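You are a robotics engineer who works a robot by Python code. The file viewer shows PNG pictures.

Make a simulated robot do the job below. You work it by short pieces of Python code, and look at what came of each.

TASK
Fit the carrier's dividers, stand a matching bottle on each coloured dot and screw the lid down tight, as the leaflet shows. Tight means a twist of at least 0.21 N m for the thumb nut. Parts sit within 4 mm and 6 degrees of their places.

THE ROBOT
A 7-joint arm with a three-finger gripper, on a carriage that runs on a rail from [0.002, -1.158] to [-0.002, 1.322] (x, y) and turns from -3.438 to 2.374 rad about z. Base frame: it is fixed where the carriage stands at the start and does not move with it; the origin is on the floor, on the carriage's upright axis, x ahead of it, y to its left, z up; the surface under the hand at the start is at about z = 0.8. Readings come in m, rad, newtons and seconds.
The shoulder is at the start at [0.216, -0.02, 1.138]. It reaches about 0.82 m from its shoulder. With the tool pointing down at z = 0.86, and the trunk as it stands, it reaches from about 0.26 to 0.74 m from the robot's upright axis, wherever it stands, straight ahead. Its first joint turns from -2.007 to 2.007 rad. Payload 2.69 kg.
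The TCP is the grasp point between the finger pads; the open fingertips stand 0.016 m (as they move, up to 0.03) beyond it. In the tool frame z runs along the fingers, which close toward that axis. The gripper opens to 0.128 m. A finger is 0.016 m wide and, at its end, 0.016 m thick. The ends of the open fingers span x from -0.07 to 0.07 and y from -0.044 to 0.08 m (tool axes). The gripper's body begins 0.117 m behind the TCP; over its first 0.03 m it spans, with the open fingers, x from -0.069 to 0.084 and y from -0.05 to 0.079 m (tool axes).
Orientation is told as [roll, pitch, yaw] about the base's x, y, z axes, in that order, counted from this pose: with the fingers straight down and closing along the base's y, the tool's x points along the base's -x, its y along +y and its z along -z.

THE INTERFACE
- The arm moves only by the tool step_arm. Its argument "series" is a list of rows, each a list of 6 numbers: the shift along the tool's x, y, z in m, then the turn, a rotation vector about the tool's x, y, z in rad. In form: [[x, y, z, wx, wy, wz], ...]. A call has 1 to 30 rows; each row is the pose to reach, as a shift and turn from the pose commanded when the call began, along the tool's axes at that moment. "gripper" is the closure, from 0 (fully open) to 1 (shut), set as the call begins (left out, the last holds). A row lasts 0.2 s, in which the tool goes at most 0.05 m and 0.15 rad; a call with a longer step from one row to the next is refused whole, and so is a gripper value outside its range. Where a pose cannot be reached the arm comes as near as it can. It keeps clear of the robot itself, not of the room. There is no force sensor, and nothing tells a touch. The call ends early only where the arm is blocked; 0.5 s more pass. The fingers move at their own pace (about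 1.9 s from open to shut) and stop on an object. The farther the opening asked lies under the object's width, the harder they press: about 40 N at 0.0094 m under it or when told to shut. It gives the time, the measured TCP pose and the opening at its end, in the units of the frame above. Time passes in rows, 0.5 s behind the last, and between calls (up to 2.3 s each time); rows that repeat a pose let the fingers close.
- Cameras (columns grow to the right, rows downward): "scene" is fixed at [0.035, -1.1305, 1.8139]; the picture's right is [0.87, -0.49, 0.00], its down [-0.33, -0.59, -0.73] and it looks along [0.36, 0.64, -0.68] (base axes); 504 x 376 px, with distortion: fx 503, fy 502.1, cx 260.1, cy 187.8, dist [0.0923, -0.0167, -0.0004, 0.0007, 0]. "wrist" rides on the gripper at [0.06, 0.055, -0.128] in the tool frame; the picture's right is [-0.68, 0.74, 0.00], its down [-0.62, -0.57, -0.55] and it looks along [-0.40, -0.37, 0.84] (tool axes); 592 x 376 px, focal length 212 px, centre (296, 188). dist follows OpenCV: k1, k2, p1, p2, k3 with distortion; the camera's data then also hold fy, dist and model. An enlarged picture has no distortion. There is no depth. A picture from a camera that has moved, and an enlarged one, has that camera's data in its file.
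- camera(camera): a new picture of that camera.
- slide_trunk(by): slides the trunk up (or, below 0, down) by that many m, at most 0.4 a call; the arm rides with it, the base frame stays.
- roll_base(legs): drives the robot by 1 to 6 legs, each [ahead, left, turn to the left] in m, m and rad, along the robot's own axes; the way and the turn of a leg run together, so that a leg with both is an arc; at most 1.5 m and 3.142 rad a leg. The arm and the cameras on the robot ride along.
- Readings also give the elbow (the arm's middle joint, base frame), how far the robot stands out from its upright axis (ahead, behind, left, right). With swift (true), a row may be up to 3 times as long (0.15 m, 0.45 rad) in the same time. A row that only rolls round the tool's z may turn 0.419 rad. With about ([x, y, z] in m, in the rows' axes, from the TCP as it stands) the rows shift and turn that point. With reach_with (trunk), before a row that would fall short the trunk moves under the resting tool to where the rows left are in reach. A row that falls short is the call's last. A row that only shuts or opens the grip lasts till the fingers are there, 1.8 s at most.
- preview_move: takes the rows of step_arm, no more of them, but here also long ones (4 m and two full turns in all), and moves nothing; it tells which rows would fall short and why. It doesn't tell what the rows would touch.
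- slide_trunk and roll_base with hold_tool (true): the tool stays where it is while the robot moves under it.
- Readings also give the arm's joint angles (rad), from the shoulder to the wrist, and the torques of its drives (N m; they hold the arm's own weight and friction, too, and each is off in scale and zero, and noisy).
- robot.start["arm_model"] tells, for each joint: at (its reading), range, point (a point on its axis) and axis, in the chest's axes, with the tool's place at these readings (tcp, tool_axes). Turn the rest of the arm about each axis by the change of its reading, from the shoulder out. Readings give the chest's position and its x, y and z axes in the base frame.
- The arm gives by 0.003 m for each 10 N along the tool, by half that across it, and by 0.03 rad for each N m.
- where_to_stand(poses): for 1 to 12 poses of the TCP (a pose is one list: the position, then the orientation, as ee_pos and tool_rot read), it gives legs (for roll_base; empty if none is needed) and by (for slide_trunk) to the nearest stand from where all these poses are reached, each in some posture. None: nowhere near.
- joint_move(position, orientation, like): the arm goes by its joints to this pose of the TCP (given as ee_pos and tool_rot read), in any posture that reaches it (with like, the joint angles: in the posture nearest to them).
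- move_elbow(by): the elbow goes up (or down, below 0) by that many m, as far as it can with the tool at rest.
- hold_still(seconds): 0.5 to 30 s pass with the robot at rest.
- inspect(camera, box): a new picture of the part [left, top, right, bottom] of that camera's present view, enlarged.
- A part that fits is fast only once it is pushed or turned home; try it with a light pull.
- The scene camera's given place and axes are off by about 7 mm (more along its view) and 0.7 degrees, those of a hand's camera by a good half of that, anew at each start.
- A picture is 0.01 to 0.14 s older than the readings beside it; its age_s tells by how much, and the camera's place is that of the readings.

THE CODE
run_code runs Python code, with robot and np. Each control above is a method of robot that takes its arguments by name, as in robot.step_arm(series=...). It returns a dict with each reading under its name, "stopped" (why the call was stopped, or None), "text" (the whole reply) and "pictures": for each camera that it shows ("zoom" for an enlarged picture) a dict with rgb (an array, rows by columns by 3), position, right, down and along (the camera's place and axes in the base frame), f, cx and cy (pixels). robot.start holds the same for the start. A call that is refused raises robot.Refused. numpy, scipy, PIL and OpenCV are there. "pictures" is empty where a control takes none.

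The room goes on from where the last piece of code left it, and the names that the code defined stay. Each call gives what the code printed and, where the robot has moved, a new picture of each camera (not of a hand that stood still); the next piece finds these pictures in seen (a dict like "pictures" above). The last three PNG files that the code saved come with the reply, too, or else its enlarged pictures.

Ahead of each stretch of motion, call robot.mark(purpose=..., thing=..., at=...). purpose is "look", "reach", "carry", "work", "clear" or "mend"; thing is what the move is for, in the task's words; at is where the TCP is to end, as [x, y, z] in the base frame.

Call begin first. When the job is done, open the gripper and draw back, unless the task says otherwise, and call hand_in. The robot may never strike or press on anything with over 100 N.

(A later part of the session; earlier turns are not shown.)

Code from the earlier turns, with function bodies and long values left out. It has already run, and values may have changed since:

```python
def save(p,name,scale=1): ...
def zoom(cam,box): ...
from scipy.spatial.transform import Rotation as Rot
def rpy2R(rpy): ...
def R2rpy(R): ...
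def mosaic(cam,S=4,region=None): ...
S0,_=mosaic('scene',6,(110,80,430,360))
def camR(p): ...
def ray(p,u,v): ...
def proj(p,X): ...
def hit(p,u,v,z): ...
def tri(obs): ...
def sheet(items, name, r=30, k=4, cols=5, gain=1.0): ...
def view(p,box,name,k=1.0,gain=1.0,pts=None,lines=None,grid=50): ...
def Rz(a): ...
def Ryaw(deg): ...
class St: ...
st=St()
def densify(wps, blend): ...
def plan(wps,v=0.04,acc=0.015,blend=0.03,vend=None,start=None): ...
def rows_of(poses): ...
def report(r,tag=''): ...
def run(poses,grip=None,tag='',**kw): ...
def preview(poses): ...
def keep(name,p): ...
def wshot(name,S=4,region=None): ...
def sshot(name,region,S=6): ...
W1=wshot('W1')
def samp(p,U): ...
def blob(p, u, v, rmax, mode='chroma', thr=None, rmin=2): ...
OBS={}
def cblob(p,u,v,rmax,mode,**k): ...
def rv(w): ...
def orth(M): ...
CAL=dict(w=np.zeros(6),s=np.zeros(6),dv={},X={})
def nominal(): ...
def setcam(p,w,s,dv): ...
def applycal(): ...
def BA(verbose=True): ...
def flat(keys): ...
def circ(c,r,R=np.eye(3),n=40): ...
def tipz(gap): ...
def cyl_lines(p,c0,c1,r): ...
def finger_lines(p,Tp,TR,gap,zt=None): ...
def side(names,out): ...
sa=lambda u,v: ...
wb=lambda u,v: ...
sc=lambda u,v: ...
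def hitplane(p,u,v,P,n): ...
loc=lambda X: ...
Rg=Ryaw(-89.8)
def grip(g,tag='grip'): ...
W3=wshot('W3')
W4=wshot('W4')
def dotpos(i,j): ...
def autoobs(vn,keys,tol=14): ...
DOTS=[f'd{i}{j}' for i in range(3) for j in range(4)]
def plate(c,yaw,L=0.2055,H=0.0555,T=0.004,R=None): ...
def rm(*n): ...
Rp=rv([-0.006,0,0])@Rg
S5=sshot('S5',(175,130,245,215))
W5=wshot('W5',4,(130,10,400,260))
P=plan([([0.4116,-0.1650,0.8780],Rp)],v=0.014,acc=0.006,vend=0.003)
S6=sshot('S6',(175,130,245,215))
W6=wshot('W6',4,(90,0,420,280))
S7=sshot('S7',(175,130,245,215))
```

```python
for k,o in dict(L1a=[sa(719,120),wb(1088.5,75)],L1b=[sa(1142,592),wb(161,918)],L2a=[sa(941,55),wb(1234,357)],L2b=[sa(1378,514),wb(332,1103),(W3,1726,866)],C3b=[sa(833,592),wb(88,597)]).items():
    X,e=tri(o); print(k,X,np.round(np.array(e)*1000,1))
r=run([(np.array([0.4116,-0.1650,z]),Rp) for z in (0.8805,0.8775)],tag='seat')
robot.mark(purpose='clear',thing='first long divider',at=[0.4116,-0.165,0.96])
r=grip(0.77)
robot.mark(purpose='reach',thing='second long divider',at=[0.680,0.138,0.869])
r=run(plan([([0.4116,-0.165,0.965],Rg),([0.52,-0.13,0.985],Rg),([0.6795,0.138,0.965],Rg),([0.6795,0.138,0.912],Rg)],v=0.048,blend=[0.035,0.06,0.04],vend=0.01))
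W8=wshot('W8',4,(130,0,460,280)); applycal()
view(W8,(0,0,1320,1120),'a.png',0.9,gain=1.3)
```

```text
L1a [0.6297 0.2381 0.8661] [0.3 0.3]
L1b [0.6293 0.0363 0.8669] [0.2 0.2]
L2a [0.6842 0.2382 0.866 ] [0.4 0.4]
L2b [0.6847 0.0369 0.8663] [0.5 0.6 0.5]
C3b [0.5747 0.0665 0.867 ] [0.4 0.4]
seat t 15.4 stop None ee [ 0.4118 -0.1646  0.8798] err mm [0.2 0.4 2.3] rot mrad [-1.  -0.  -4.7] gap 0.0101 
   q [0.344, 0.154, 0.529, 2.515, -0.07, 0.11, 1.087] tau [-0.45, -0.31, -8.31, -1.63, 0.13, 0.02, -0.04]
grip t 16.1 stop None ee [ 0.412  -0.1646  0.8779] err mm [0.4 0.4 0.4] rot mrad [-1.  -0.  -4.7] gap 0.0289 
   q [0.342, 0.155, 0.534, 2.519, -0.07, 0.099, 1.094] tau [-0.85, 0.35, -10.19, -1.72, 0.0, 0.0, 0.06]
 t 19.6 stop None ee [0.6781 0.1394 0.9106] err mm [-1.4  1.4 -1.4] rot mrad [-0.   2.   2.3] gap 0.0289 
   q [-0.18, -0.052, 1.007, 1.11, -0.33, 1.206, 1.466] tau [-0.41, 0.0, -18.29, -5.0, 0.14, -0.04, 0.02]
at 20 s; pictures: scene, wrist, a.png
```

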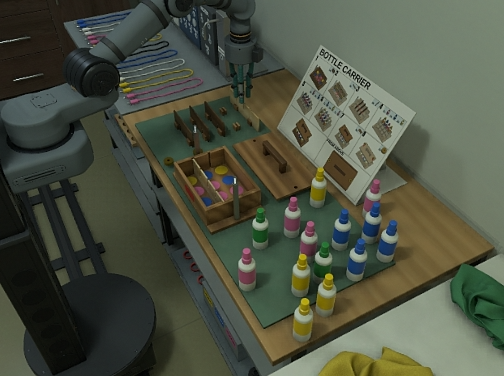

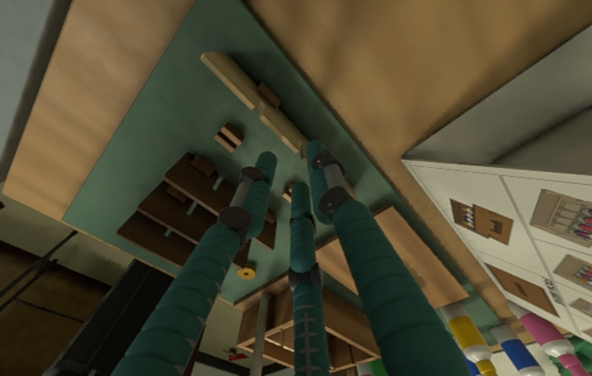

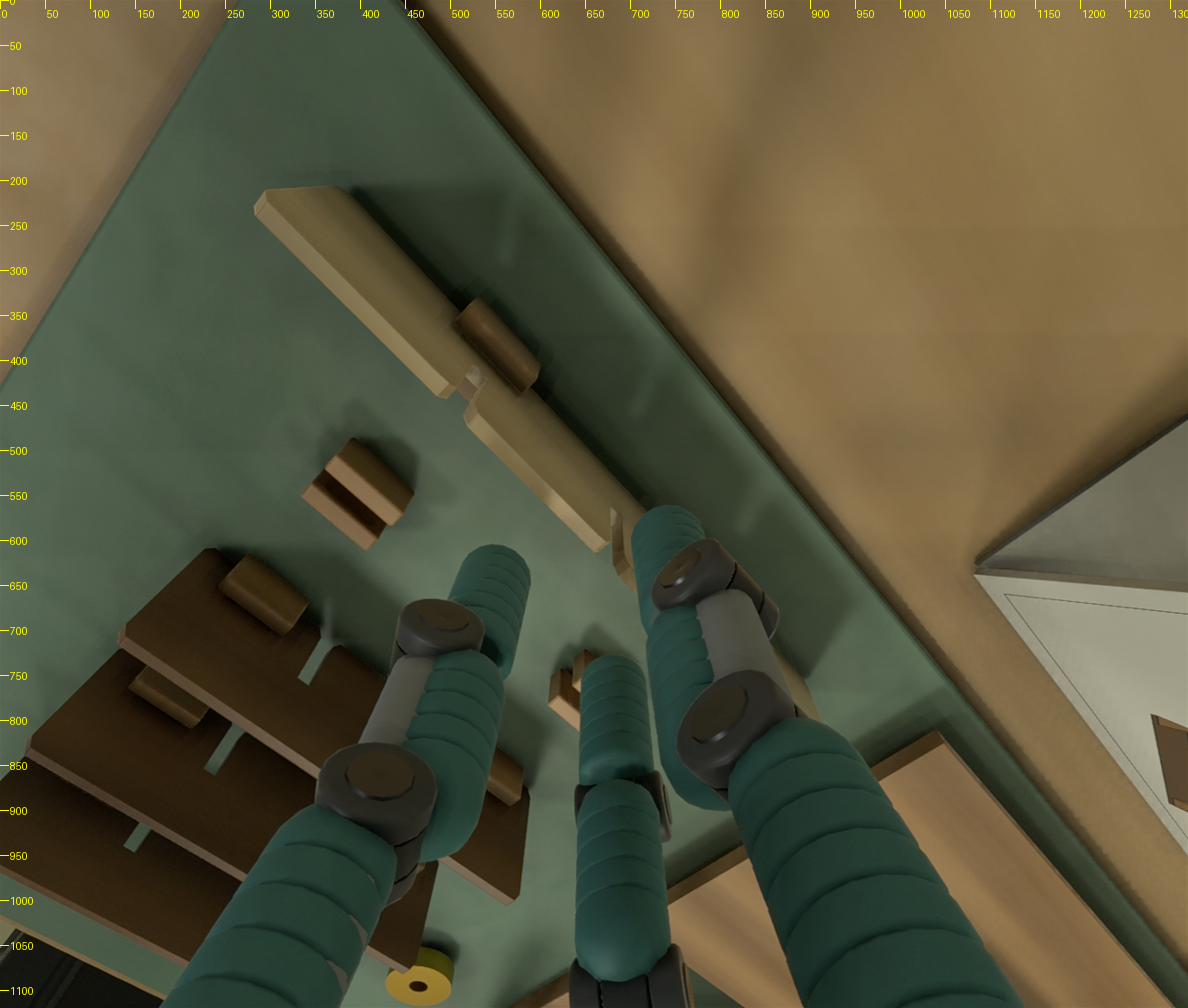

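```python
r=run(plan([([0.6820,0.1368,0.895],Rg),([0.6820,0.1368,0.869],Rg)],v=0.02,acc=0.01,vend=0.006,blend=0.01))
r=grip(1.0)
robot.mark(purpose='carry',thing='second long divider',at=[0.462,-0.164,0.879])
r=run(plan([([0.6820,0.1368,0.972],Rg),([0.57,-0.1640,0.972],Rg),([0.4616,-0.1640,0.968],Rg),([0.4616,-0.1640,0.946],Rg)],v=0.045,blend=[0.05,0.06,0.015],vend=0.008))
W9=wshot('W9',4,(130,0,460,280)); S9=sshot('S9',(175,120,265,220)); applycal()
def ends(Wp,Sp,c,ax,half,name,k=4,dz=0):
    it=[]
    for p in (Wp,Sp):
        for s in (1,-1):
            u,v=proj(p,np.array(c)+s*half*np.array(ax)); it.append((p,round(u),round(v),p['name']))
    sheet(it,name,r=36,k=5,cols=4,gain=1.4); return [(i[1],i[2]) for i in it]
ctr=W9['Tp']+W9['TR']@[0,0.003,0.002]
print(ends(W9,S9,ctr,[0,1,0],0.1005,'a.png'))
view(S9,(0,0,540,600),'b.png',1.8,gain=1.4)
autoobs('W9',DOTS); autoobs('S9',DOTS)
```

```text
t 20.7 stop None ee [0.6814 0.1349 0.8696] err mm [-0.6 -1.9  0.6] rot mrad [-0.   1.   2.3] gap 0.0289 
   q [-0.182, -0.045, 1.094, 1.108, -0.297, 1.103, 1.492] tau [-1.08, 0.2, -18.29, -4.78, 0.14, -0.05, 0.03]
grip t 22.0 stop None ee [0.6815 0.1349 0.8696] err mm [-0.5 -1.9  0.6] rot mrad [-0.   2.   1.3] gap 0.0096 
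   q [-0.182, -0.045, 1.094, 1.108, -0.298, 1.103, 1.492] tau [-0.96, 0.03, -18.63, -4.85, 0.06, -0.09, -0.07]
 t 25.4 stop None ee [ 0.4629 -0.1633  0.9441] err mm [ 1.3  0.7 -1.9] rot mrad [-0.   2.   1.3] gap 0.01 
   q [0.297, 0.138, 0.375, 2.272, -0.147, 0.574, 0.986] tau [-1.29, -0.04, -10.59, -3.71, -0.04, 0.15, 0.01]
[(146, 242), (967, 999), (196, 94), (392, 344)]
W9 [('d00', 114.1, 72.7, 0.42, False), ('d01', 85.7, 34.5, 0.83, False), ('d02', 8.8, -6.3, 0.61, False), ('d03', 3.3, -8.7, 0.4, False), ('d10', -34.0, 13.9, 0.56, False), ('d11', -74.5, -49.4, 0.53, False), ('d12', -11.7, 7.8, 0.52, False), ('d13', -33.0, -18.1, 0.28, False), ('d20', -1.4, 7.9, 0.39, False), ('d21', 3.5, 0.3, 1.0, True), ('d22', 2.0, 0.8, 1.0, True), ('d23', 1.5, 0.5, 0.64, True)]
S9 [('d00', 0.6, 0.3, 0.54, False), ('d01', 0.6, 0.1, 0.56, False), ('d02', 2.9, -1.2, 0.8, False), ('d03', 3.6, 3.3, 0.21, False), ('d10', 1.1, -0.1, 0.71, True), ('d11', 1.9, -0.5, 0.69, False), ('d12', 0.6, -0.4, 0.68, True), ('d13', -10.1, 13.8, 0.28, False), ('d20', -0.5, 0.2, 0.68, True), ('d21', -0.9, 0.4, 0.69, True), ('d22', -1.9, -4.7, 0.53, False), ('d23', 1.1, -0.2, 0.26, False)]
at 25 s; pictures: scene, wrist, a.png, b.png
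```

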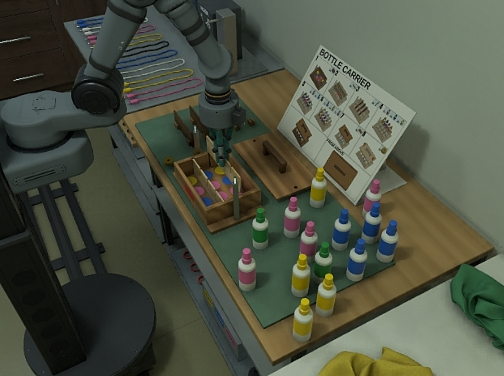

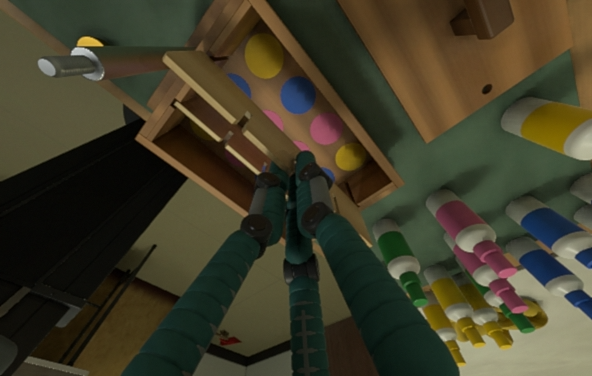

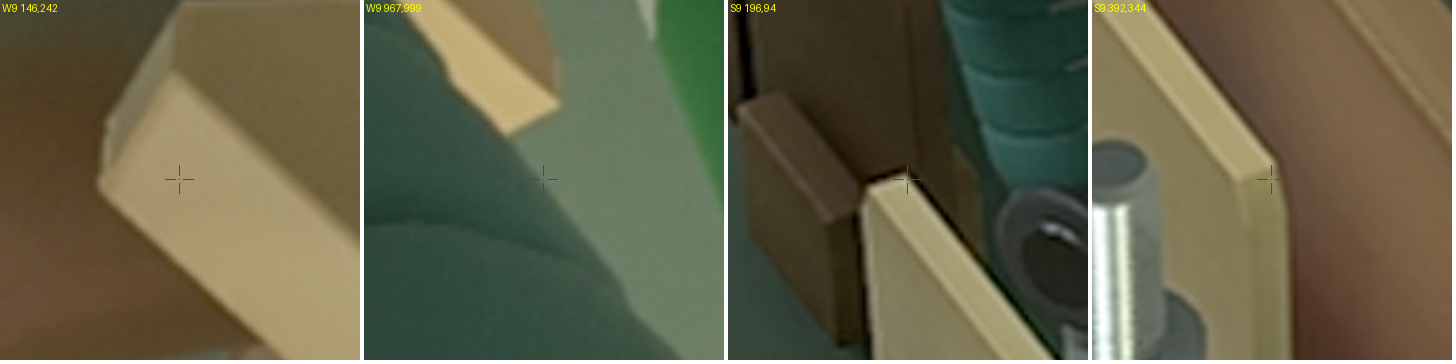

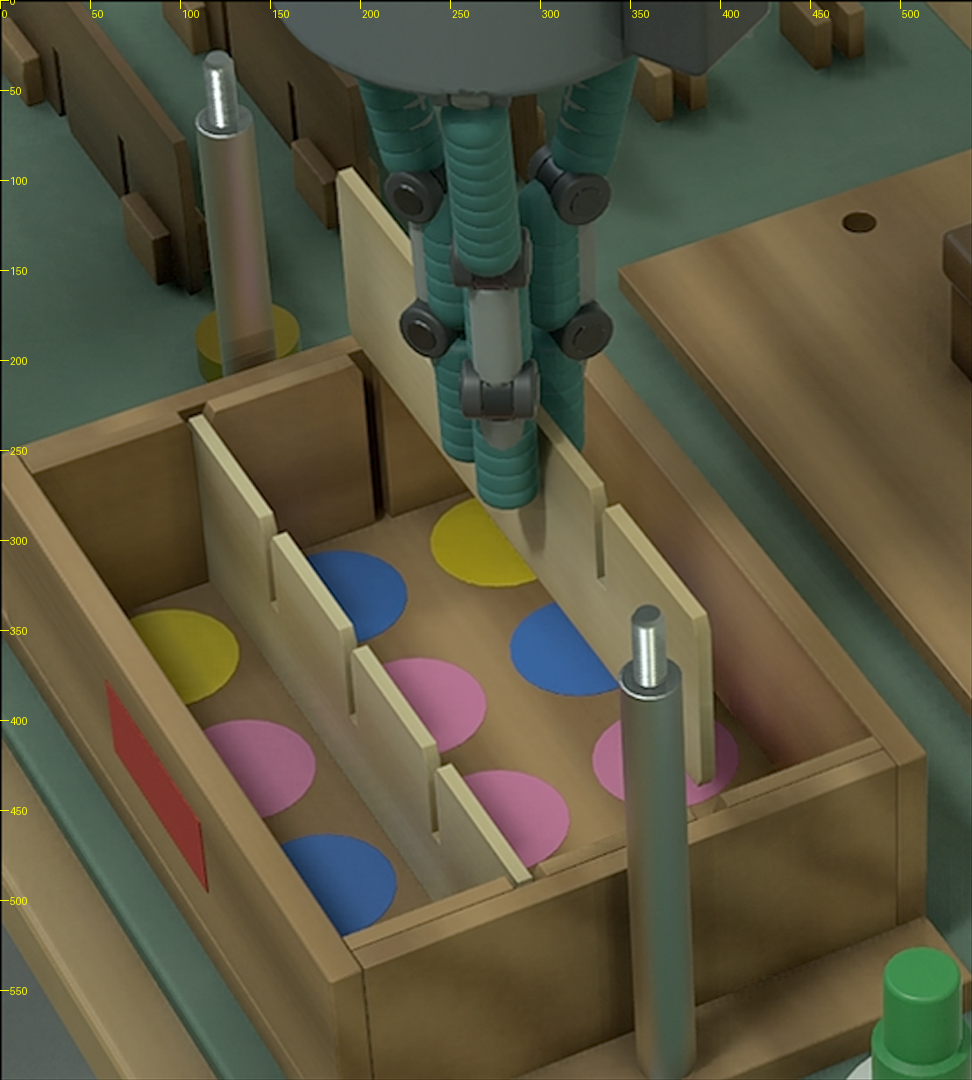

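```python
for k in list(OBS):
    if k[0]=='S9' or k==('W9','d23'): del OBS[k]
autoobs('W8',['nutB']); BA(False)
for k,o in dict(ap=[(W9,144.9,220.1),(S9,195.7,92.5)],am=[(W9,129.5,243.5),(S9,187.7,95.1)],bp=[(W9,970.5,983.9),(S9,392.7,341.3)],bm=[(W9,959.9,990.3),(S9,384.9,344.3)]).items():
    X,e=tri(o); print(k,loc(X),np.round(np.array(e)*1000,1),'tool',np.round(W9['TR'].T@(X-W9['Tp'])*1000,1))
print(W9['Tp'],R2rpy(W9['TR']),CAL['X']['d21'],CAL['X']['d12'])
```

```text
W8 [('nutB', -2.7, 1.7, 1.0, True)]
cost 19.0 n 98 
w [-1.1537  1.8289 -0.0168  3.6475 -2.1967  8.8146] 
 sd [0.5056 0.4059 2.783  0.8974 1.0382 1.1731] 
s [ 7.6611 -1.4036 -0.1281 -8.0432  2.3693  6.9753] 
 sd [2.0376 2.033  3.4088 1.3221 1.683  1.3669]
ap [ 27.1 102.7 118.8] [0.2 0.2] tool [102.4   4.9   3. ]
am [ 23.  102.9 118.6] [0.3 0.3] tool [102.5   0.8   3.2]
bp [ 28.2 -98.  118.2] [0.2 0.2] tool [-98.3   5.    3.5]
bm [ 24.9 -98.1 118.1] [0.6 0.6] tool [-98.4   1.7   3.6]
[ 0.4628 -0.1625  0.9442] [-0.0026  0.0006 -1.565 ] [ 0.4903 -0.1379  0.8224] [ 0.4404 -0.188   0.8225]
at 25 s; pictures: none, as the robot has not moved
```

```python
CC=np.array([0.4403,-0.1630,0.8225]); CY=0.001
Rp=Rz(-0.004)@Rg
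def now():
    # best estimate of the present TCP pose: reading averaged with the wrist camera's pose
    r=st.last; mp=np.array(r['ee_pos']); mR=rpy2R(r['tool_rot'])
    b=robot.camera(camera='wrist')['pictures']['wrist']; Rc=orth(camR(b))@CAL['R'].T
    return 0.5*(mp+b['position']-Rc@CAL['t']), Rot.from_matrix([Rc,mR]).mean().as_matrix()
r=run(plan([([0.4613,-0.1660,0.9445],Rp),([0.4613,-0.1660,0.942],Rp)],v=0.003,acc=0.002,blend=0.001))
p,R=now(); print(p,R2rpy(R))
if abs(p[0]-0.4622)<0.0012 and abs(p[1]+0.1652)<0.0013:
    r=run(plan([([0.4613,-0.1660,0.928],Rp)],v=0.005,acc=0.004))
S10=sshot('S10',(175,120,265,220)); applycal(); view(S10,(0,0,540,600),'b.png',1.8,gain=1.4)
```

```text
t 26.4 stop None ee [ 0.4623 -0.1649  0.9407] err mm [ 1.   1.1 -1.3] rot mrad [2.  1.  0.3] gap 0.01 
   q [0.3, 0.143, 0.384, 2.276, -0.143, 0.559, 0.99] tau [-0.51, 0.25, -10.65, -3.43, 0.13, -0.03, -0.02]
[ 0.4621 -0.1648  0.9411] [-0.0009  0.0011 -1.5714]
 t 27.5 stop None ee [ 0.4624 -0.1657  0.9276] err mm [ 1.1  0.3 -0.4] rot mrad [2.  1.  1.3] gap 0.01 
   q [0.297, 0.148, 0.428, 2.288, -0.126, 0.494, 0.998] tau [0.55, 0.76, -11.16, -3.51, -0.15, -0.24, 0.01]
at 28 s; pictures: scene, wrist, b.png
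```

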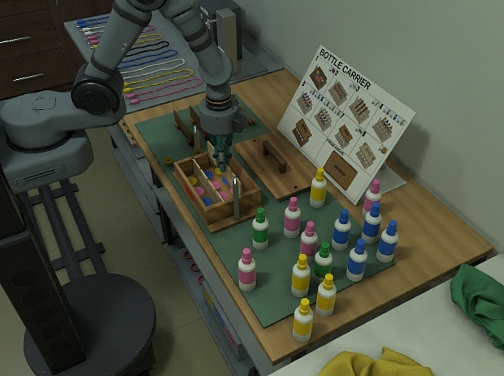

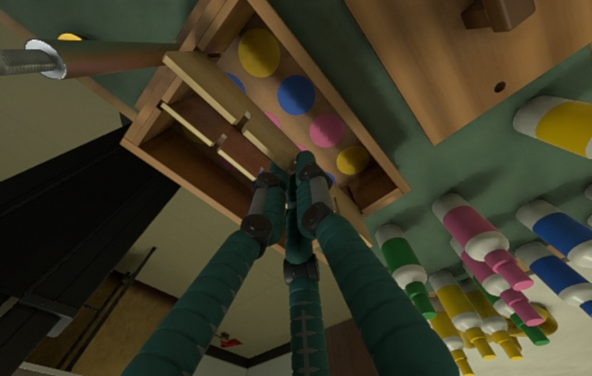

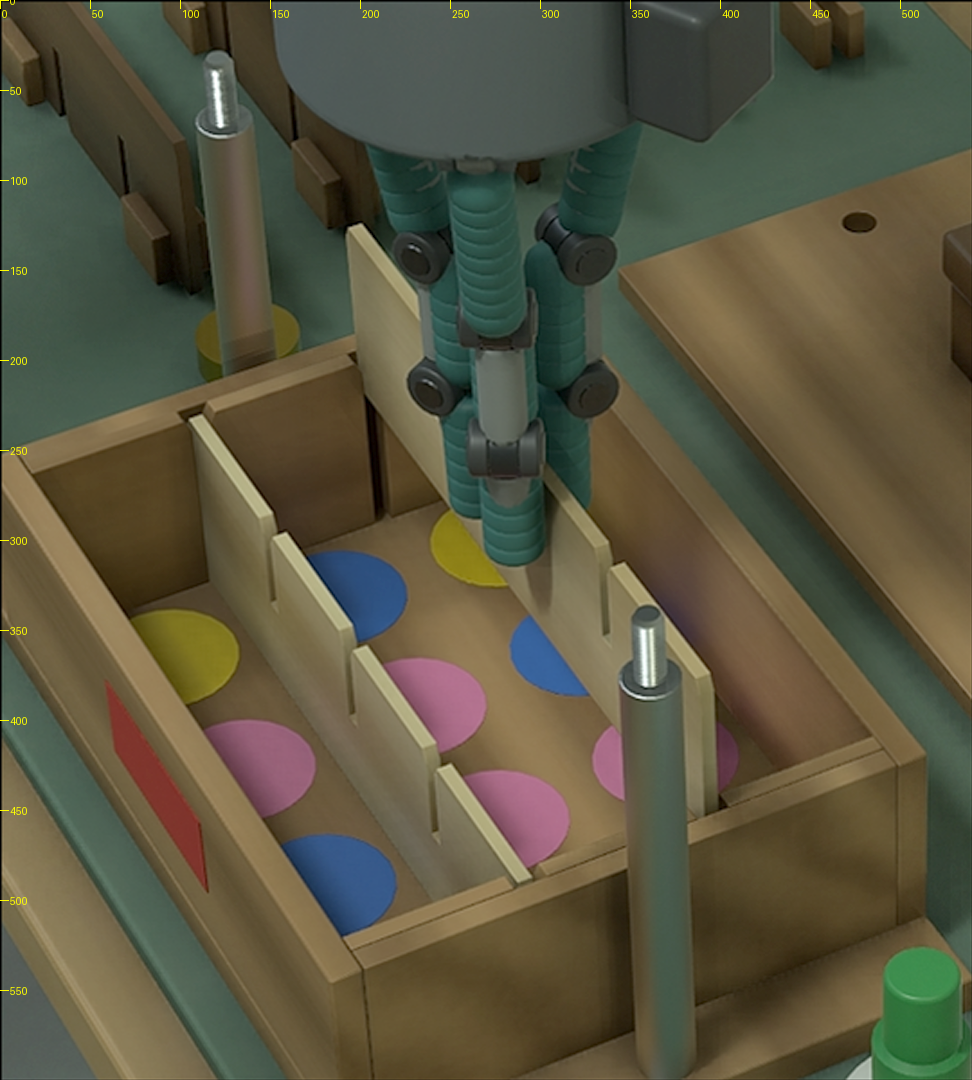

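```python
robot.mark(purpose='work',thing='second long divider',at=[0.4615,-0.1655,0.880])
r=run(plan([([0.4613,-0.1655,0.8760],Rp)],v=0.014,acc=0.006,vend=0.003))
S11=sshot('S11',(175,120,265,220)); applycal(); view(S11,(0,150,540,600),'b.png',1.8,gain=1.4)
view(W1,(660,0,1160,540),'a.png',2.4,gain=1.8)
view(W3,(380,480,1100,1120),'c.png',1.6,gain=1.8)
```

```text
t 29.1 stop None ee [ 0.4604 -0.1663  0.8808] err mm [-0.9 -0.8  4.8] rot mrad [-2.  -3.   1.3] gap 0.01 
   q [0.283, 0.171, 0.59, 2.304, -0.063, 0.284, 1.038] tau [-0.95, 0.2, -7.8, -1.69, -0.1, 0.01, 0.09]
at 29 s; pictures: scene, wrist, b.png, a.png, c.png
```

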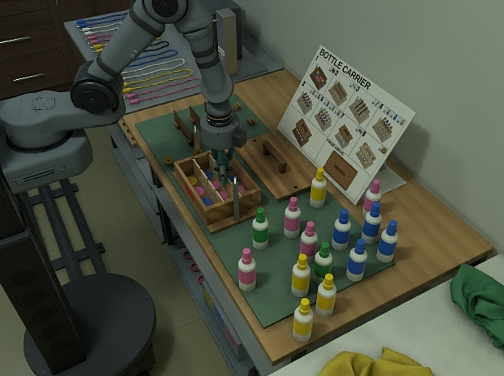

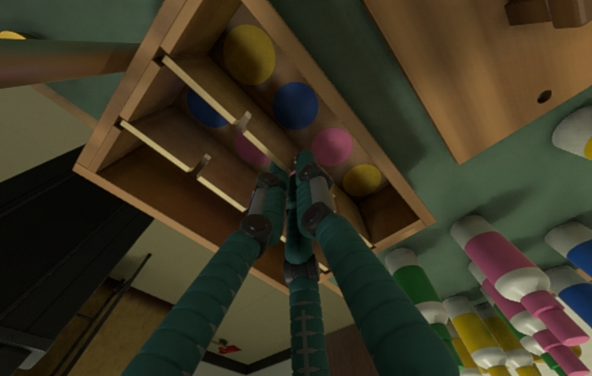

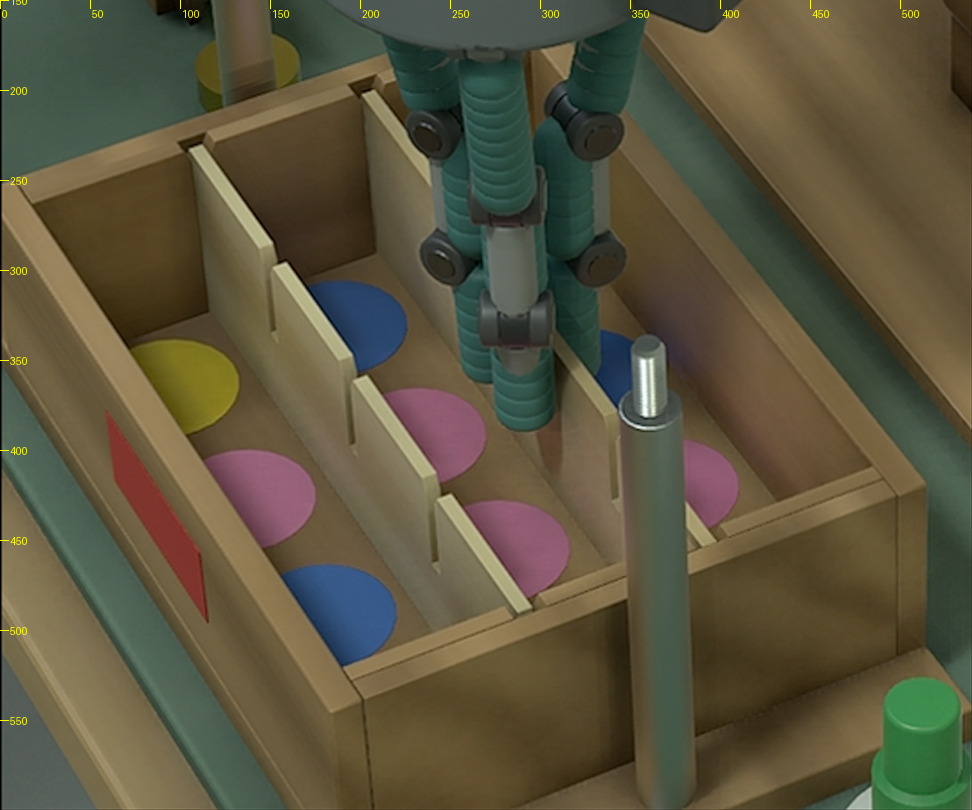

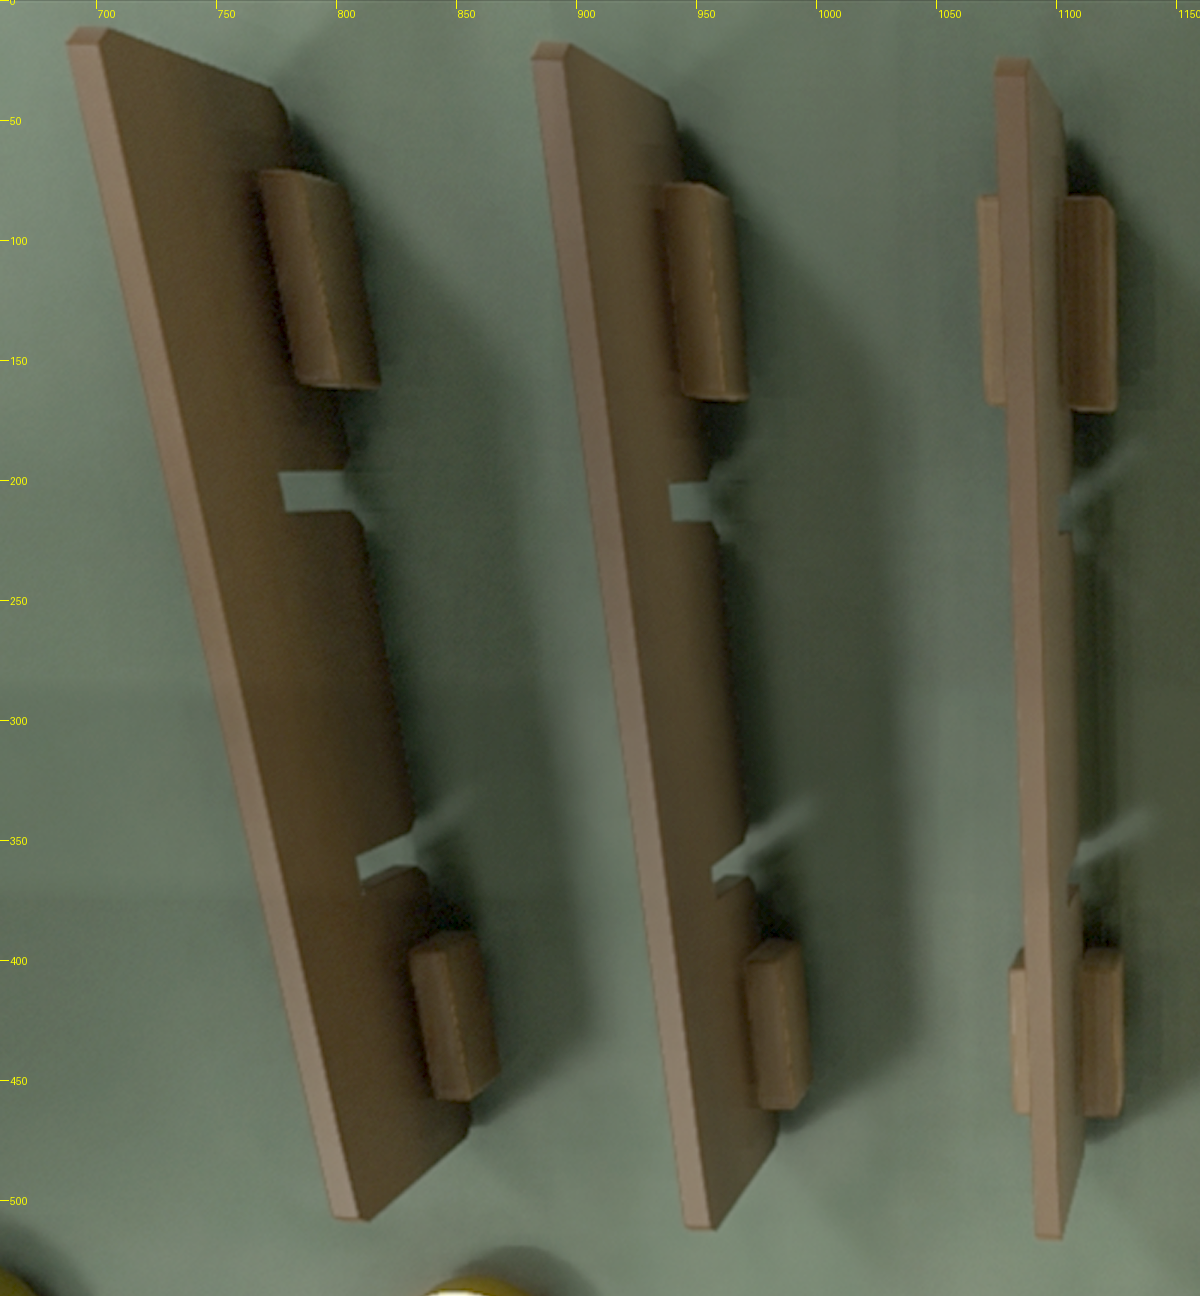

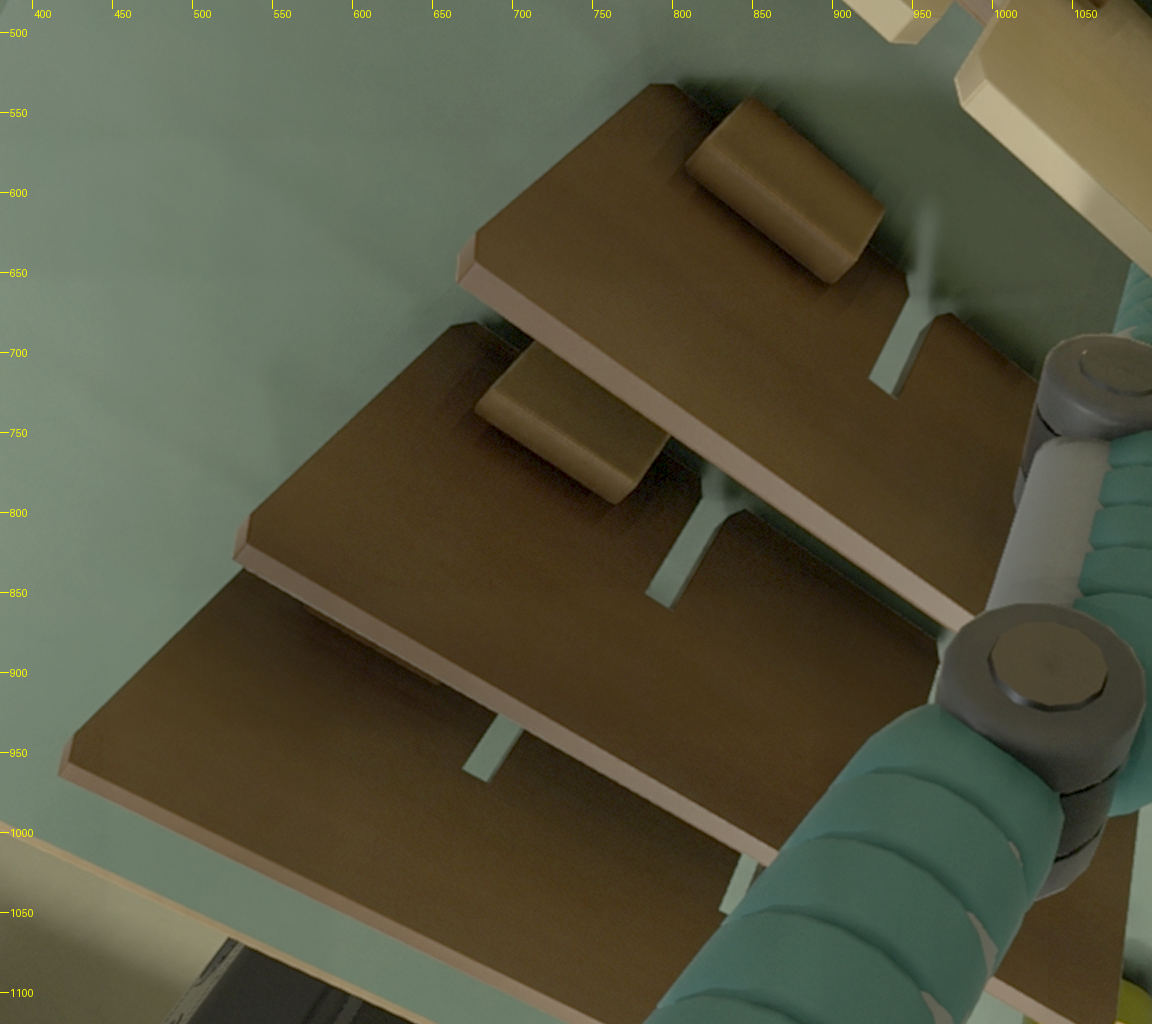

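```python
w1=lambda u,v:(W1,660+u/2.4,v/2.4); w3=lambda u,v:(W3,380+u/1.6,480+v/1.6)
CD={}
for k,o in dict(C1a=[w1(83,44),w3(64,768),sa(71,397)],C2a=[w1(548,60),w3(240,550),sa(313,325)],C3a=[w1(1011,76),w3(466,272),sa(548,256)],C1b=[w1(344,1216),sa(337,750)],C2b=[w1(698,1226),sa(587,667)],C3b=[w1(1048,1235),sa(833,592),wb(88,597)]).items():
    X,e=tri(o); CD[k]=X; print(k,X,np.round(np.array(e)*1000,1))
# bottle cap tops in the scene mosaic
caps=dict(Y1=(757,321),P1=(957,365),P2=(660,428),G1=(541,467),P3=(721,515),B1=(845,471),B2=(956,447),B3=(1016,512),B4=(902,578),G2=(774,591),Y2=(692,634),P4=(491,613),Y3=(787,705),Y4=(701,793))
items=[]; CAPUV={}
for k,(u,v) in caps.items():
    a=blob(S0,u/.6,v/.6,30,'rgb',thr=14,rmin=6); CAPUV[k]=a[:2]; items.append((S0,a[0],a[1],f'{k} {a[2]:.2f}'))
sheet(items,'a.png',r=35,k=3,cols=7,gain=1.2)
view(W4,(1500,600,2368,1450),'b.png',1.4,gain=1.2)
```

```text
C1a [0.4646 0.207  0.8659] [0.3 0.6 0.3]
C2a [0.5197 0.2071 0.866 ] [0.3 0.6 0.3]
C3a [0.5746 0.2071 0.866 ] [0.3 0.5 0.2]
C1b [0.4649 0.0672 0.8662] [0. 0.]
C2b [0.52   0.0675 0.8668] [0.3 0.3]
C3b [0.5748 0.067  0.8664] [0.5 0.4 0.7]
at 29 s; pictures: a.png, b.png
```

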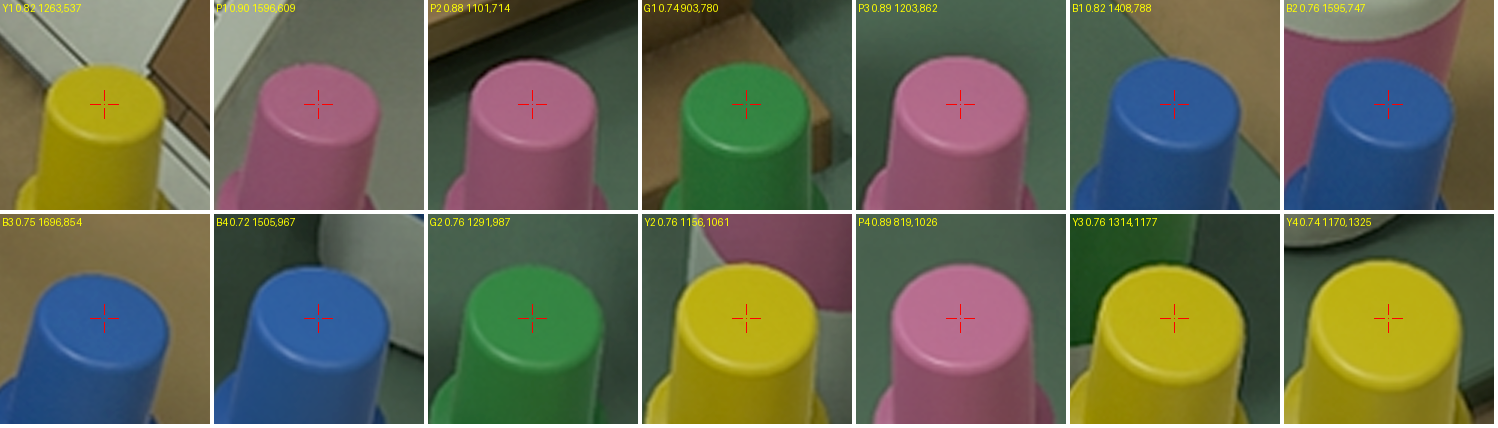

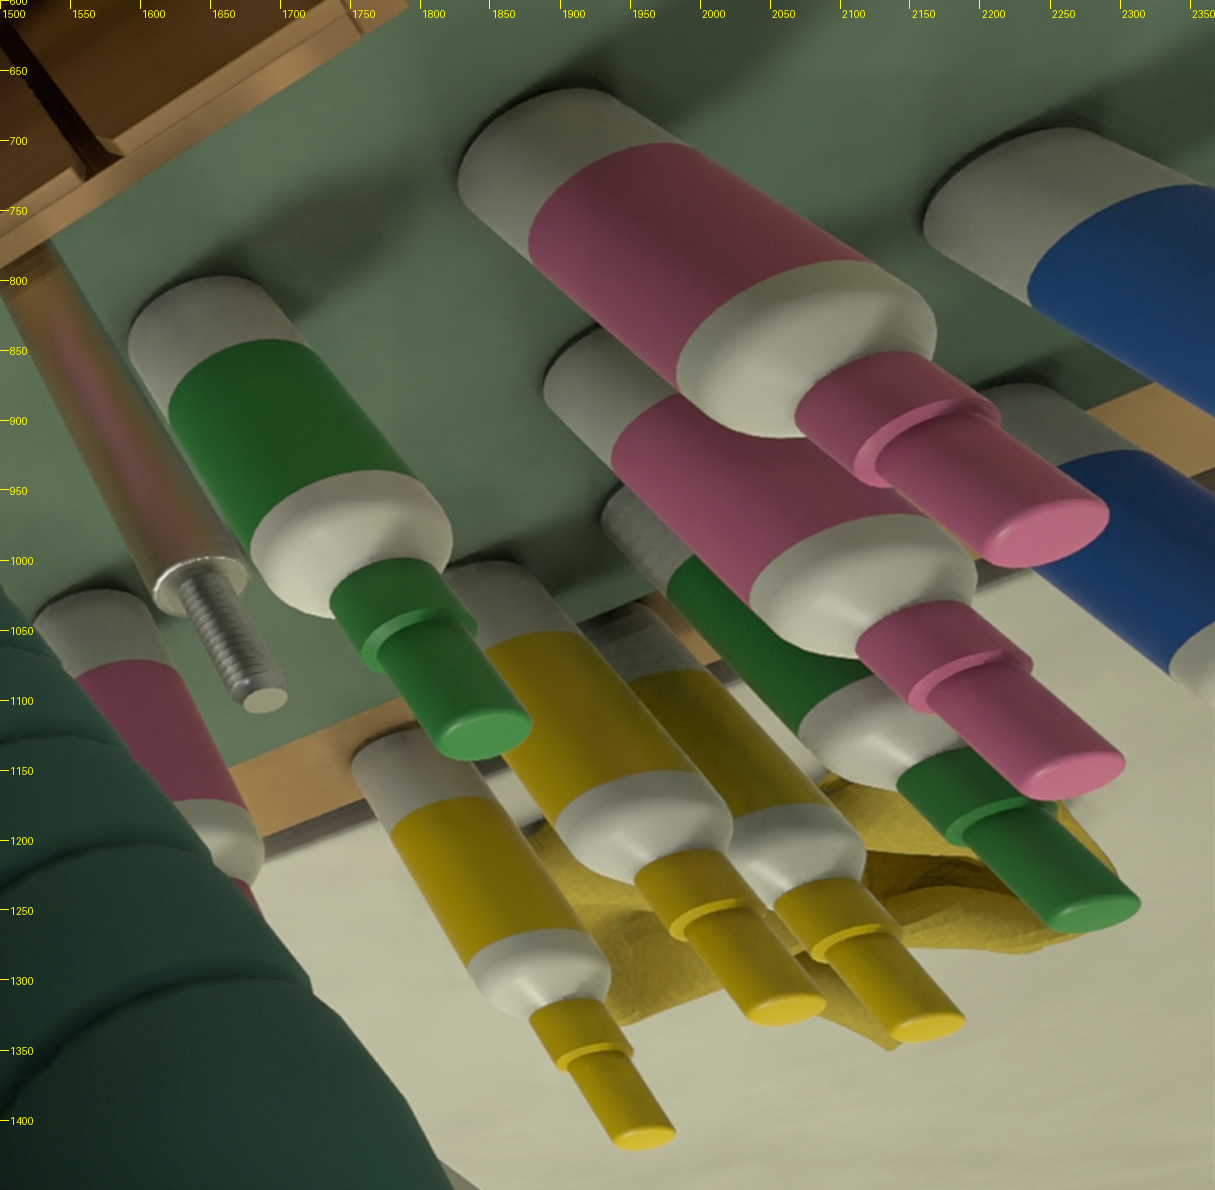

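```python
for k,(u,v) in dict(G1=(483,734),P2=(1046,529),P3=(1075,774),G2=(1094,912),Y2=(786,1007),Y3=(927,1025),Y4=(644,1137)).items():
    OBS['W4','cap'+k]=(1500+u/1.4,600+v/1.4); OBS['S0','cap'+k]=CAPUV[k]
OBS['W4','stud2']=(1500+265/1.4,600+699/1.4)
BA(False)
for k in CAL['X']:
    if k[:3] in('cap','stu') or k in('d12','d21'): print(k,CAL['X'][k])
def bottle_lines(p,xy,ztop,prof=((0,0.0085),(0.022,0.0085),(0.022,0.011),(0.036,0.011),(0.048,0.02),(0.123,0.02))):
    L=[]
    for i in range(0,len(prof),2):
        (d0,r),(d1,_)=prof[i],prof[i+1]
        L+=[circ([*xy,ztop-d0],r),circ([*xy,ztop-d1],r)]+cyl_lines(p,[*xy,ztop-d0],[*xy,ztop-d1],r)
    return L
c=CAL['X']['capP2']
view(W4,(1800,630,2330,1050),'t1.png',1.8,gain=1.2,lines=bottle_lines(W4,c[:2],c[2]))
view(S0,(1020,680,1180,970),'t2.png',2.6,gain=1.2,lines=bottle_lines(S0,c[:2],c[2])); side(['t1.png','t2.png'],'a.png'); rm('t1.png','t2.png')
```

```text
cost 25.9 n 107 
w [-1.198   1.7797  0.4165  3.6368 -1.8509  8.6858] 
 sd [0.4739 0.3922 2.7766 0.8748 0.931  1.1583] 
s [ 7.3379  0.0916  2.2262 -9.7819  3.2289  6.1675] 
 sd [1.7328 1.9456 3.2627 1.1586 1.3939 1.3087]
capG1 [ 0.4569 -0.3873  0.9372]
capG2 [ 0.5334 -0.5534  0.9367]
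capP2 [ 0.5483 -0.3932  0.9365]
capP3 [ 0.5394 -0.4834  0.9368]
capY2 [ 0.4695 -0.5586  0.9365]
capY3 [ 0.4949 -0.6253  0.9275]
capY4 [ 0.4152 -0.6534  0.9277]
d12 [ 0.4404 -0.188   0.822 ]
d21 [ 0.4902 -0.1379  0.822 ]
stud1 [ 0.4402 -0.0398  0.9728]
stud2 [ 0.4408 -0.2857  0.9727]
at 29 s; pictures: a.png
```

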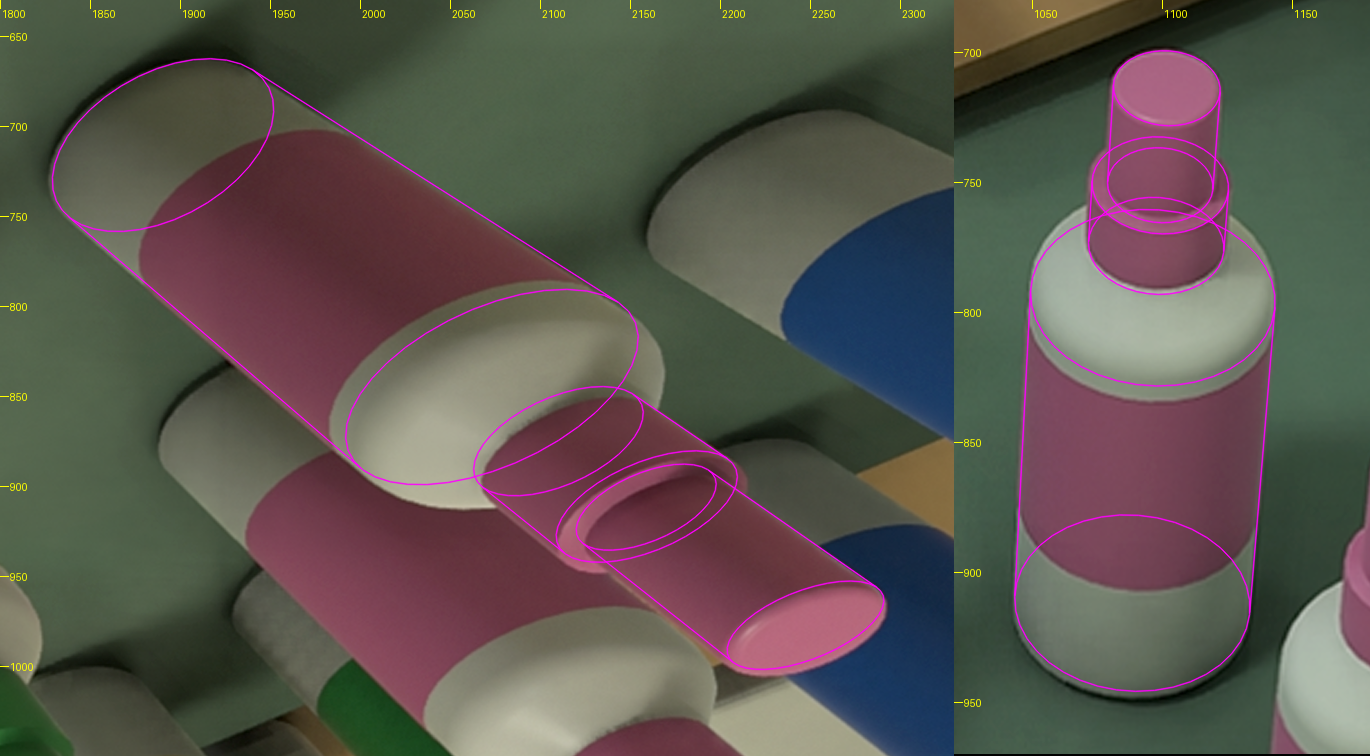

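```python
CC=np.array([0.4404,-0.1629,0.8222]); CY=0.002
def hand_spheres(gap):
    R=gap/2+0.008; zt=tipz(gap); S=[]
    for a in np.radians([90,210,330]):
        e=np.array([np.cos(a),np.sin(a),0]); Z=np.array([0,0,1.])
        for d in np.arange(0.006,0.076,0.006): S.append([*(R*e+Z*(zt-d)),0.008])
        for d in (0.04,0.052,0.064,0.075): S.append([*((R+0.007)*e+Z*(zt-d)),0.0105])
        for t in np.linspace(0,1,6): S.append([*((1-t)*((R+0.003)*e+Z*(zt-0.075))+t*(0.035*e-0.117*Z)),0.01])
    for a in np.linspace(0,2*np.pi,16,endpoint=False):
        for z in(-0.127,-0.15,-0.175): S.append([0.045*np.cos(a),0.045*np.sin(a),z,0.011])
    for z in(-0.14,-0.165): S.append([0.062,0.057,z,0.026])
    return np.array(S)
def sd_cyl(P,x,y,z0,z1,r):
    a=np.hypot(P[:,0]-x,P[:,1]-y)-r; b=np.abs(P[:,2]-(z0+z1)/2)-(z1-z0)/2
    return np.minimum(np.maximum(a,b),0)+np.hypot(a.clip(0),b.clip(0))
def sd_box(P,c,h,R=np.eye(3)):
    q=np.abs((P-c)@R)-h; return np.linalg.norm(q.clip(0),axis=1)+np.minimum(q.max(1),0)
def ob_bottle(x,y,zt): return lambda P:np.minimum.reduce([sd_cyl(P,x,y,zt-0.021,zt,0.0085),sd_cyl(P,x,y,zt-0.036,zt-0.021,0.011),sd_cyl(P,x,y,zt-0.126,zt-0.037,0.02)])
def ob_post(x,y): return lambda P:np.minimum(sd_cyl(P,x,y,0.82,0.952,0.0075),sd_cyl(P,x,y,0.95,0.973,0.004))
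OB={'post1':ob_post(0.4402,-0.0398),'post2':ob_post(0.4408,-0.2857),'handle':lambda P:sd_box(P,np.array([0.64,-0.143,0.85]),np.array([0.01,0.06,0.025]))}
def clearance(poses,gap,held=None,skip=(),extra={},n=4):
    S=hand_spheres(gap); 
    if held is not None: S=np.r_[S,held]
    out={}; prev=(st.p,st.R) 
    for i,(p,R) in enumerate(poses):
        w=Rot.from_matrix(R@prev[1].T).as_rotvec()
        for t in np.linspace(0,1,n+1)[1:]:
            P=prev[0]+(p-prev[0])*t+S[:,:3]@(rv(w*t)@prev[1]).T
            for k,f in {**OB,**extra}.items():
                if k in skip: continue
                d=(f(P)-S[:,3]).min()
                if d<out.get(k,(9,))[0]: out[k]=(d,i)
        prev=(p,R)
    return [(k,round(float(d*1000),1),i) for k,(d,i) in sorted(out.items(),key=lambda x:x[1][0])[:5]]
robot.mark(purpose='clear',thing='second long divider',at=[0.4613,-0.1655,0.95])
r=run([(np.array([0.4613,-0.1655,0.880]),Rp)],grip=0.77)
robot.mark(purpose='reach',thing='first cross divider',at=[0.5717,0.137,0.8775])
P=plan([([0.4613,-0.1655,0.945],Rg),([0.56,-0.06,0.955],Rg),([0.5714,0.137,0.94],Rg),([0.5714,0.137,0.903],Rg)],v=0.048,blend=[0.03,0.06,0.03],vend=0.01)
print(clearance(P,0.029))
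r=run(P)
print(now())
```

```text
t 29.8 stop None ee [ 0.4622 -0.1669  0.8791] err mm [ 0.9 -1.4 -0.9] rot mrad [-2.  -3.   1.3] gap 0.0298 
   q [0.283, 0.171, 0.592, 2.309, -0.059, 0.274, 1.04] tau [-1.3, 0.06, -11.75, -2.49, 0.01, -0.03, 0.04]
[('post1', 55.5, 3), ('post2', 72.0, 0), ('handle', 76.0, 5)]
 t 32.6 stop None ee [0.5707 0.1393 0.9031] err mm [-0.7  2.3  0.1] rot mrad [-2.  -2.  -4.7] gap 0.0298 
   q [-0.267, 0.002, 0.703, 1.84, -0.18, 0.693, 1.658] tau [-0.57, 0.25, -14.8, -4.15, 0.11, -0.08, -0.05]
(array([0.5709, 0.1398, 0.9028]), array([[ 0.0015,  1.    ,  0.0024],
       [ 1.    , -0.0015, -0.0017],
       [-0.0017,  0.0024, -1.    ]]))
at 33 s; pictures: scene, wrist
```

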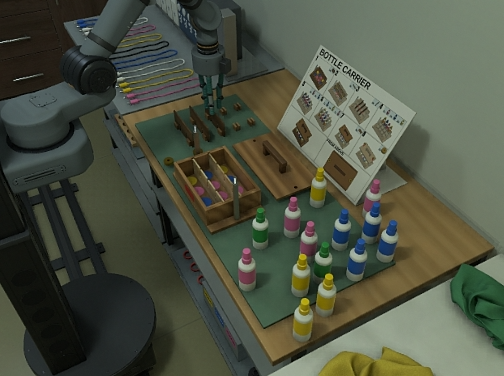

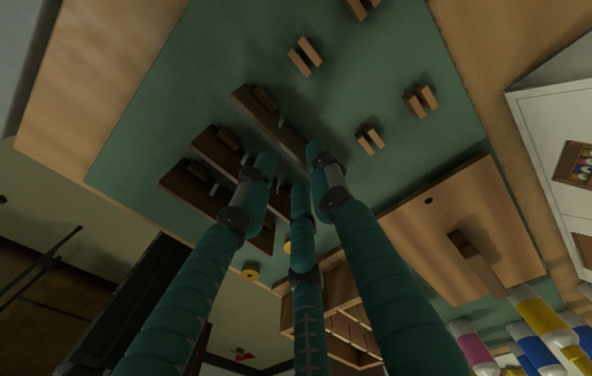

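```python
def err(): 
    p,R=now(); return p-st.p, Rot.from_matrix(R@st.R.T).as_rotvec()
def approach(p,R,above=0.005,v=0.015,grip=None,k=0.6):
    # straight down to p; the last few mm are corrected by the measured pose error
    p=np.array(p,float); e,w=err()
    a=p+[0,0,above]-k*e*[1,1,0]; Ra=rv(-k*w)@R
    mid=a.copy(); mid[2]=0.5*(a[2]+st.p[2])
    run(plan([(mid,Ra),(a,Ra)],v=v,acc=0.008,vend=0.005,blend=0.01),grip=grip,tag='near')
    e,w=err(); run(plan([(p-0.9*e,rv(-0.8*w)@R)],v=0.004,acc=0.003),tag='at')
    q,Rq=now(); print('   off mm',np.round((q-p)*1000,1),np.round(Rot.from_matrix(Rq@R.T).as_rotvec()*1000,1)); return q,Rq
Rg=Ryaw(-89.9)
q,Rq=approach([0.5747-0.003,0.1371,0.8775],Rg)
r=grip(1.0); r=None
def held_plate(L,ztop,H=0.0555):
    return np.array([[x,0.003,ztop+z,0.003] for x in np.linspace(-L/2,L/2,15) for z in np.linspace(0.003,H-0.003,6)])
HP=held_plate(0.144,0.011)
R0c=Ryaw(0.1)
tgt=CC+Rz(CY)@[0,0.0502-0.003,0]
P=plan([([0.5717,0.1371,0.965],Rg),([0.55,-0.07,0.975],Ryaw(-25)),([0.50,tgt[1],0.975],R0c),([tgt[0],tgt[1],0.972],R0c),([tgt[0],tgt[1],0.950],R0c)],v=0.045,blend=[0.04,0.06,0.04,0.015],vend=0.008)
print(clearance(P,0.01,HP),preview(P),len(P))
```

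```text
near t 33.5 stop None ee [0.5741 0.1373 0.8819] err mm [ 2.1  1.9 -0.6] rot mrad [-3.  -0.5  0. ] gap 0.0298 
   q [-0.264, 0.005, 0.759, 1.833, -0.164, 0.639, 1.66] tau [-0.75, 0.34, -14.45, -4.12, -0.06, 0.09, 0.01]
at t 34.4 stop None ee [0.5701 0.1362 0.8777] err mm [0.  0.6 0. ] rot mrad [-4.  -0.3  1.9] gap 0.0298 
   q [-0.265, 0.009, 0.763, 1.85, -0.157, 0.613, 1.669] tau [-1.24, -0.12, -14.58, -3.48, 0.09, -0.11, 0.05]
   off mm [-1.3 -1.4  0.7] [-1.9  1.2  1.7]
grip t 35.3 stop None ee [0.5703 0.1363 0.8777] err mm [0.2 0.7 0. ] rot mrad [-4.  -2.3  1.9] gap 0.0103 
   q [-0.267, 0.009, 0.763, 1.852, -0.157, 0.611, 1.67] tau [-1.01, 0.08, -14.7, -3.32, 0.01, 0.04, 0.01]
[('post1', 22.2, 11), ('handle', 35.5, 9), ('post2', 143.2, 17)] every row is in reach 18
at 35 s; pictures: scene, wrist
```

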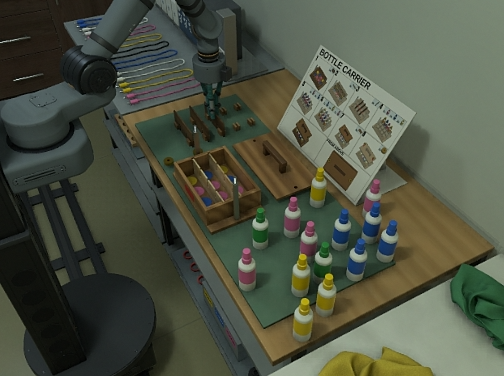

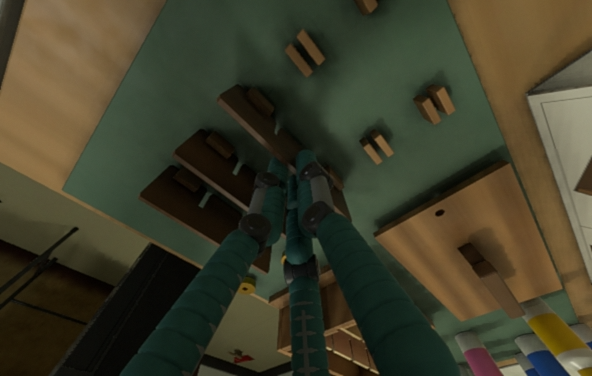

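```python
robot.mark(purpose='carry',thing='first cross divider',at=[float(tgt[0]),float(tgt[1]),0.889])
r=run(P)
SR=(165,120,265,220)
W12=wshot('W12',4,(130,0,460,280)); S12=sshot('S12',SR); applycal()
ctr=W12['Tp']+W12['TR']@[0.001,0.003,0.011]
print(ends(W12,S12,ctr,[1,0,0],0.07,'a.png'))
view(S12,(0,0,600,600),'b.png',1.8,gain=1.5)
view(W12,(0,0,1320,1120),'c.png',0.9,gain=1.5)
autoobs('W12',['d13','d23','d22','d03','d12'])
```

```text
t 39.4 stop None ee [ 0.4394 -0.1162  0.9478] err mm [-0.9 -0.5 -2.2] rot mrad [-1.   3.   0.3] gap 0.01 
   q [0.456, -0.264, 0.278, 2.428, -0.131, 0.506, -0.321] tau [-0.49, 0.06, -8.85, -3.56, 0.14, 0.02, -0.03]
[(880, 897), (354, 403), (384, 134), (106, 227)]
W12 [('d13', -0.2, 2.9, 0.75, True), ('d23', -46.1, 109.4, 0.51, False), ('d22', -0.6, -0.8, 0.65, False), ('d03', -0.7, 3.5, 0.51, False), ('d12', -3.2, 2.1, 0.31, False)]
at 39 s; pictures: scene, wrist, a.png, b.png, c.png
```

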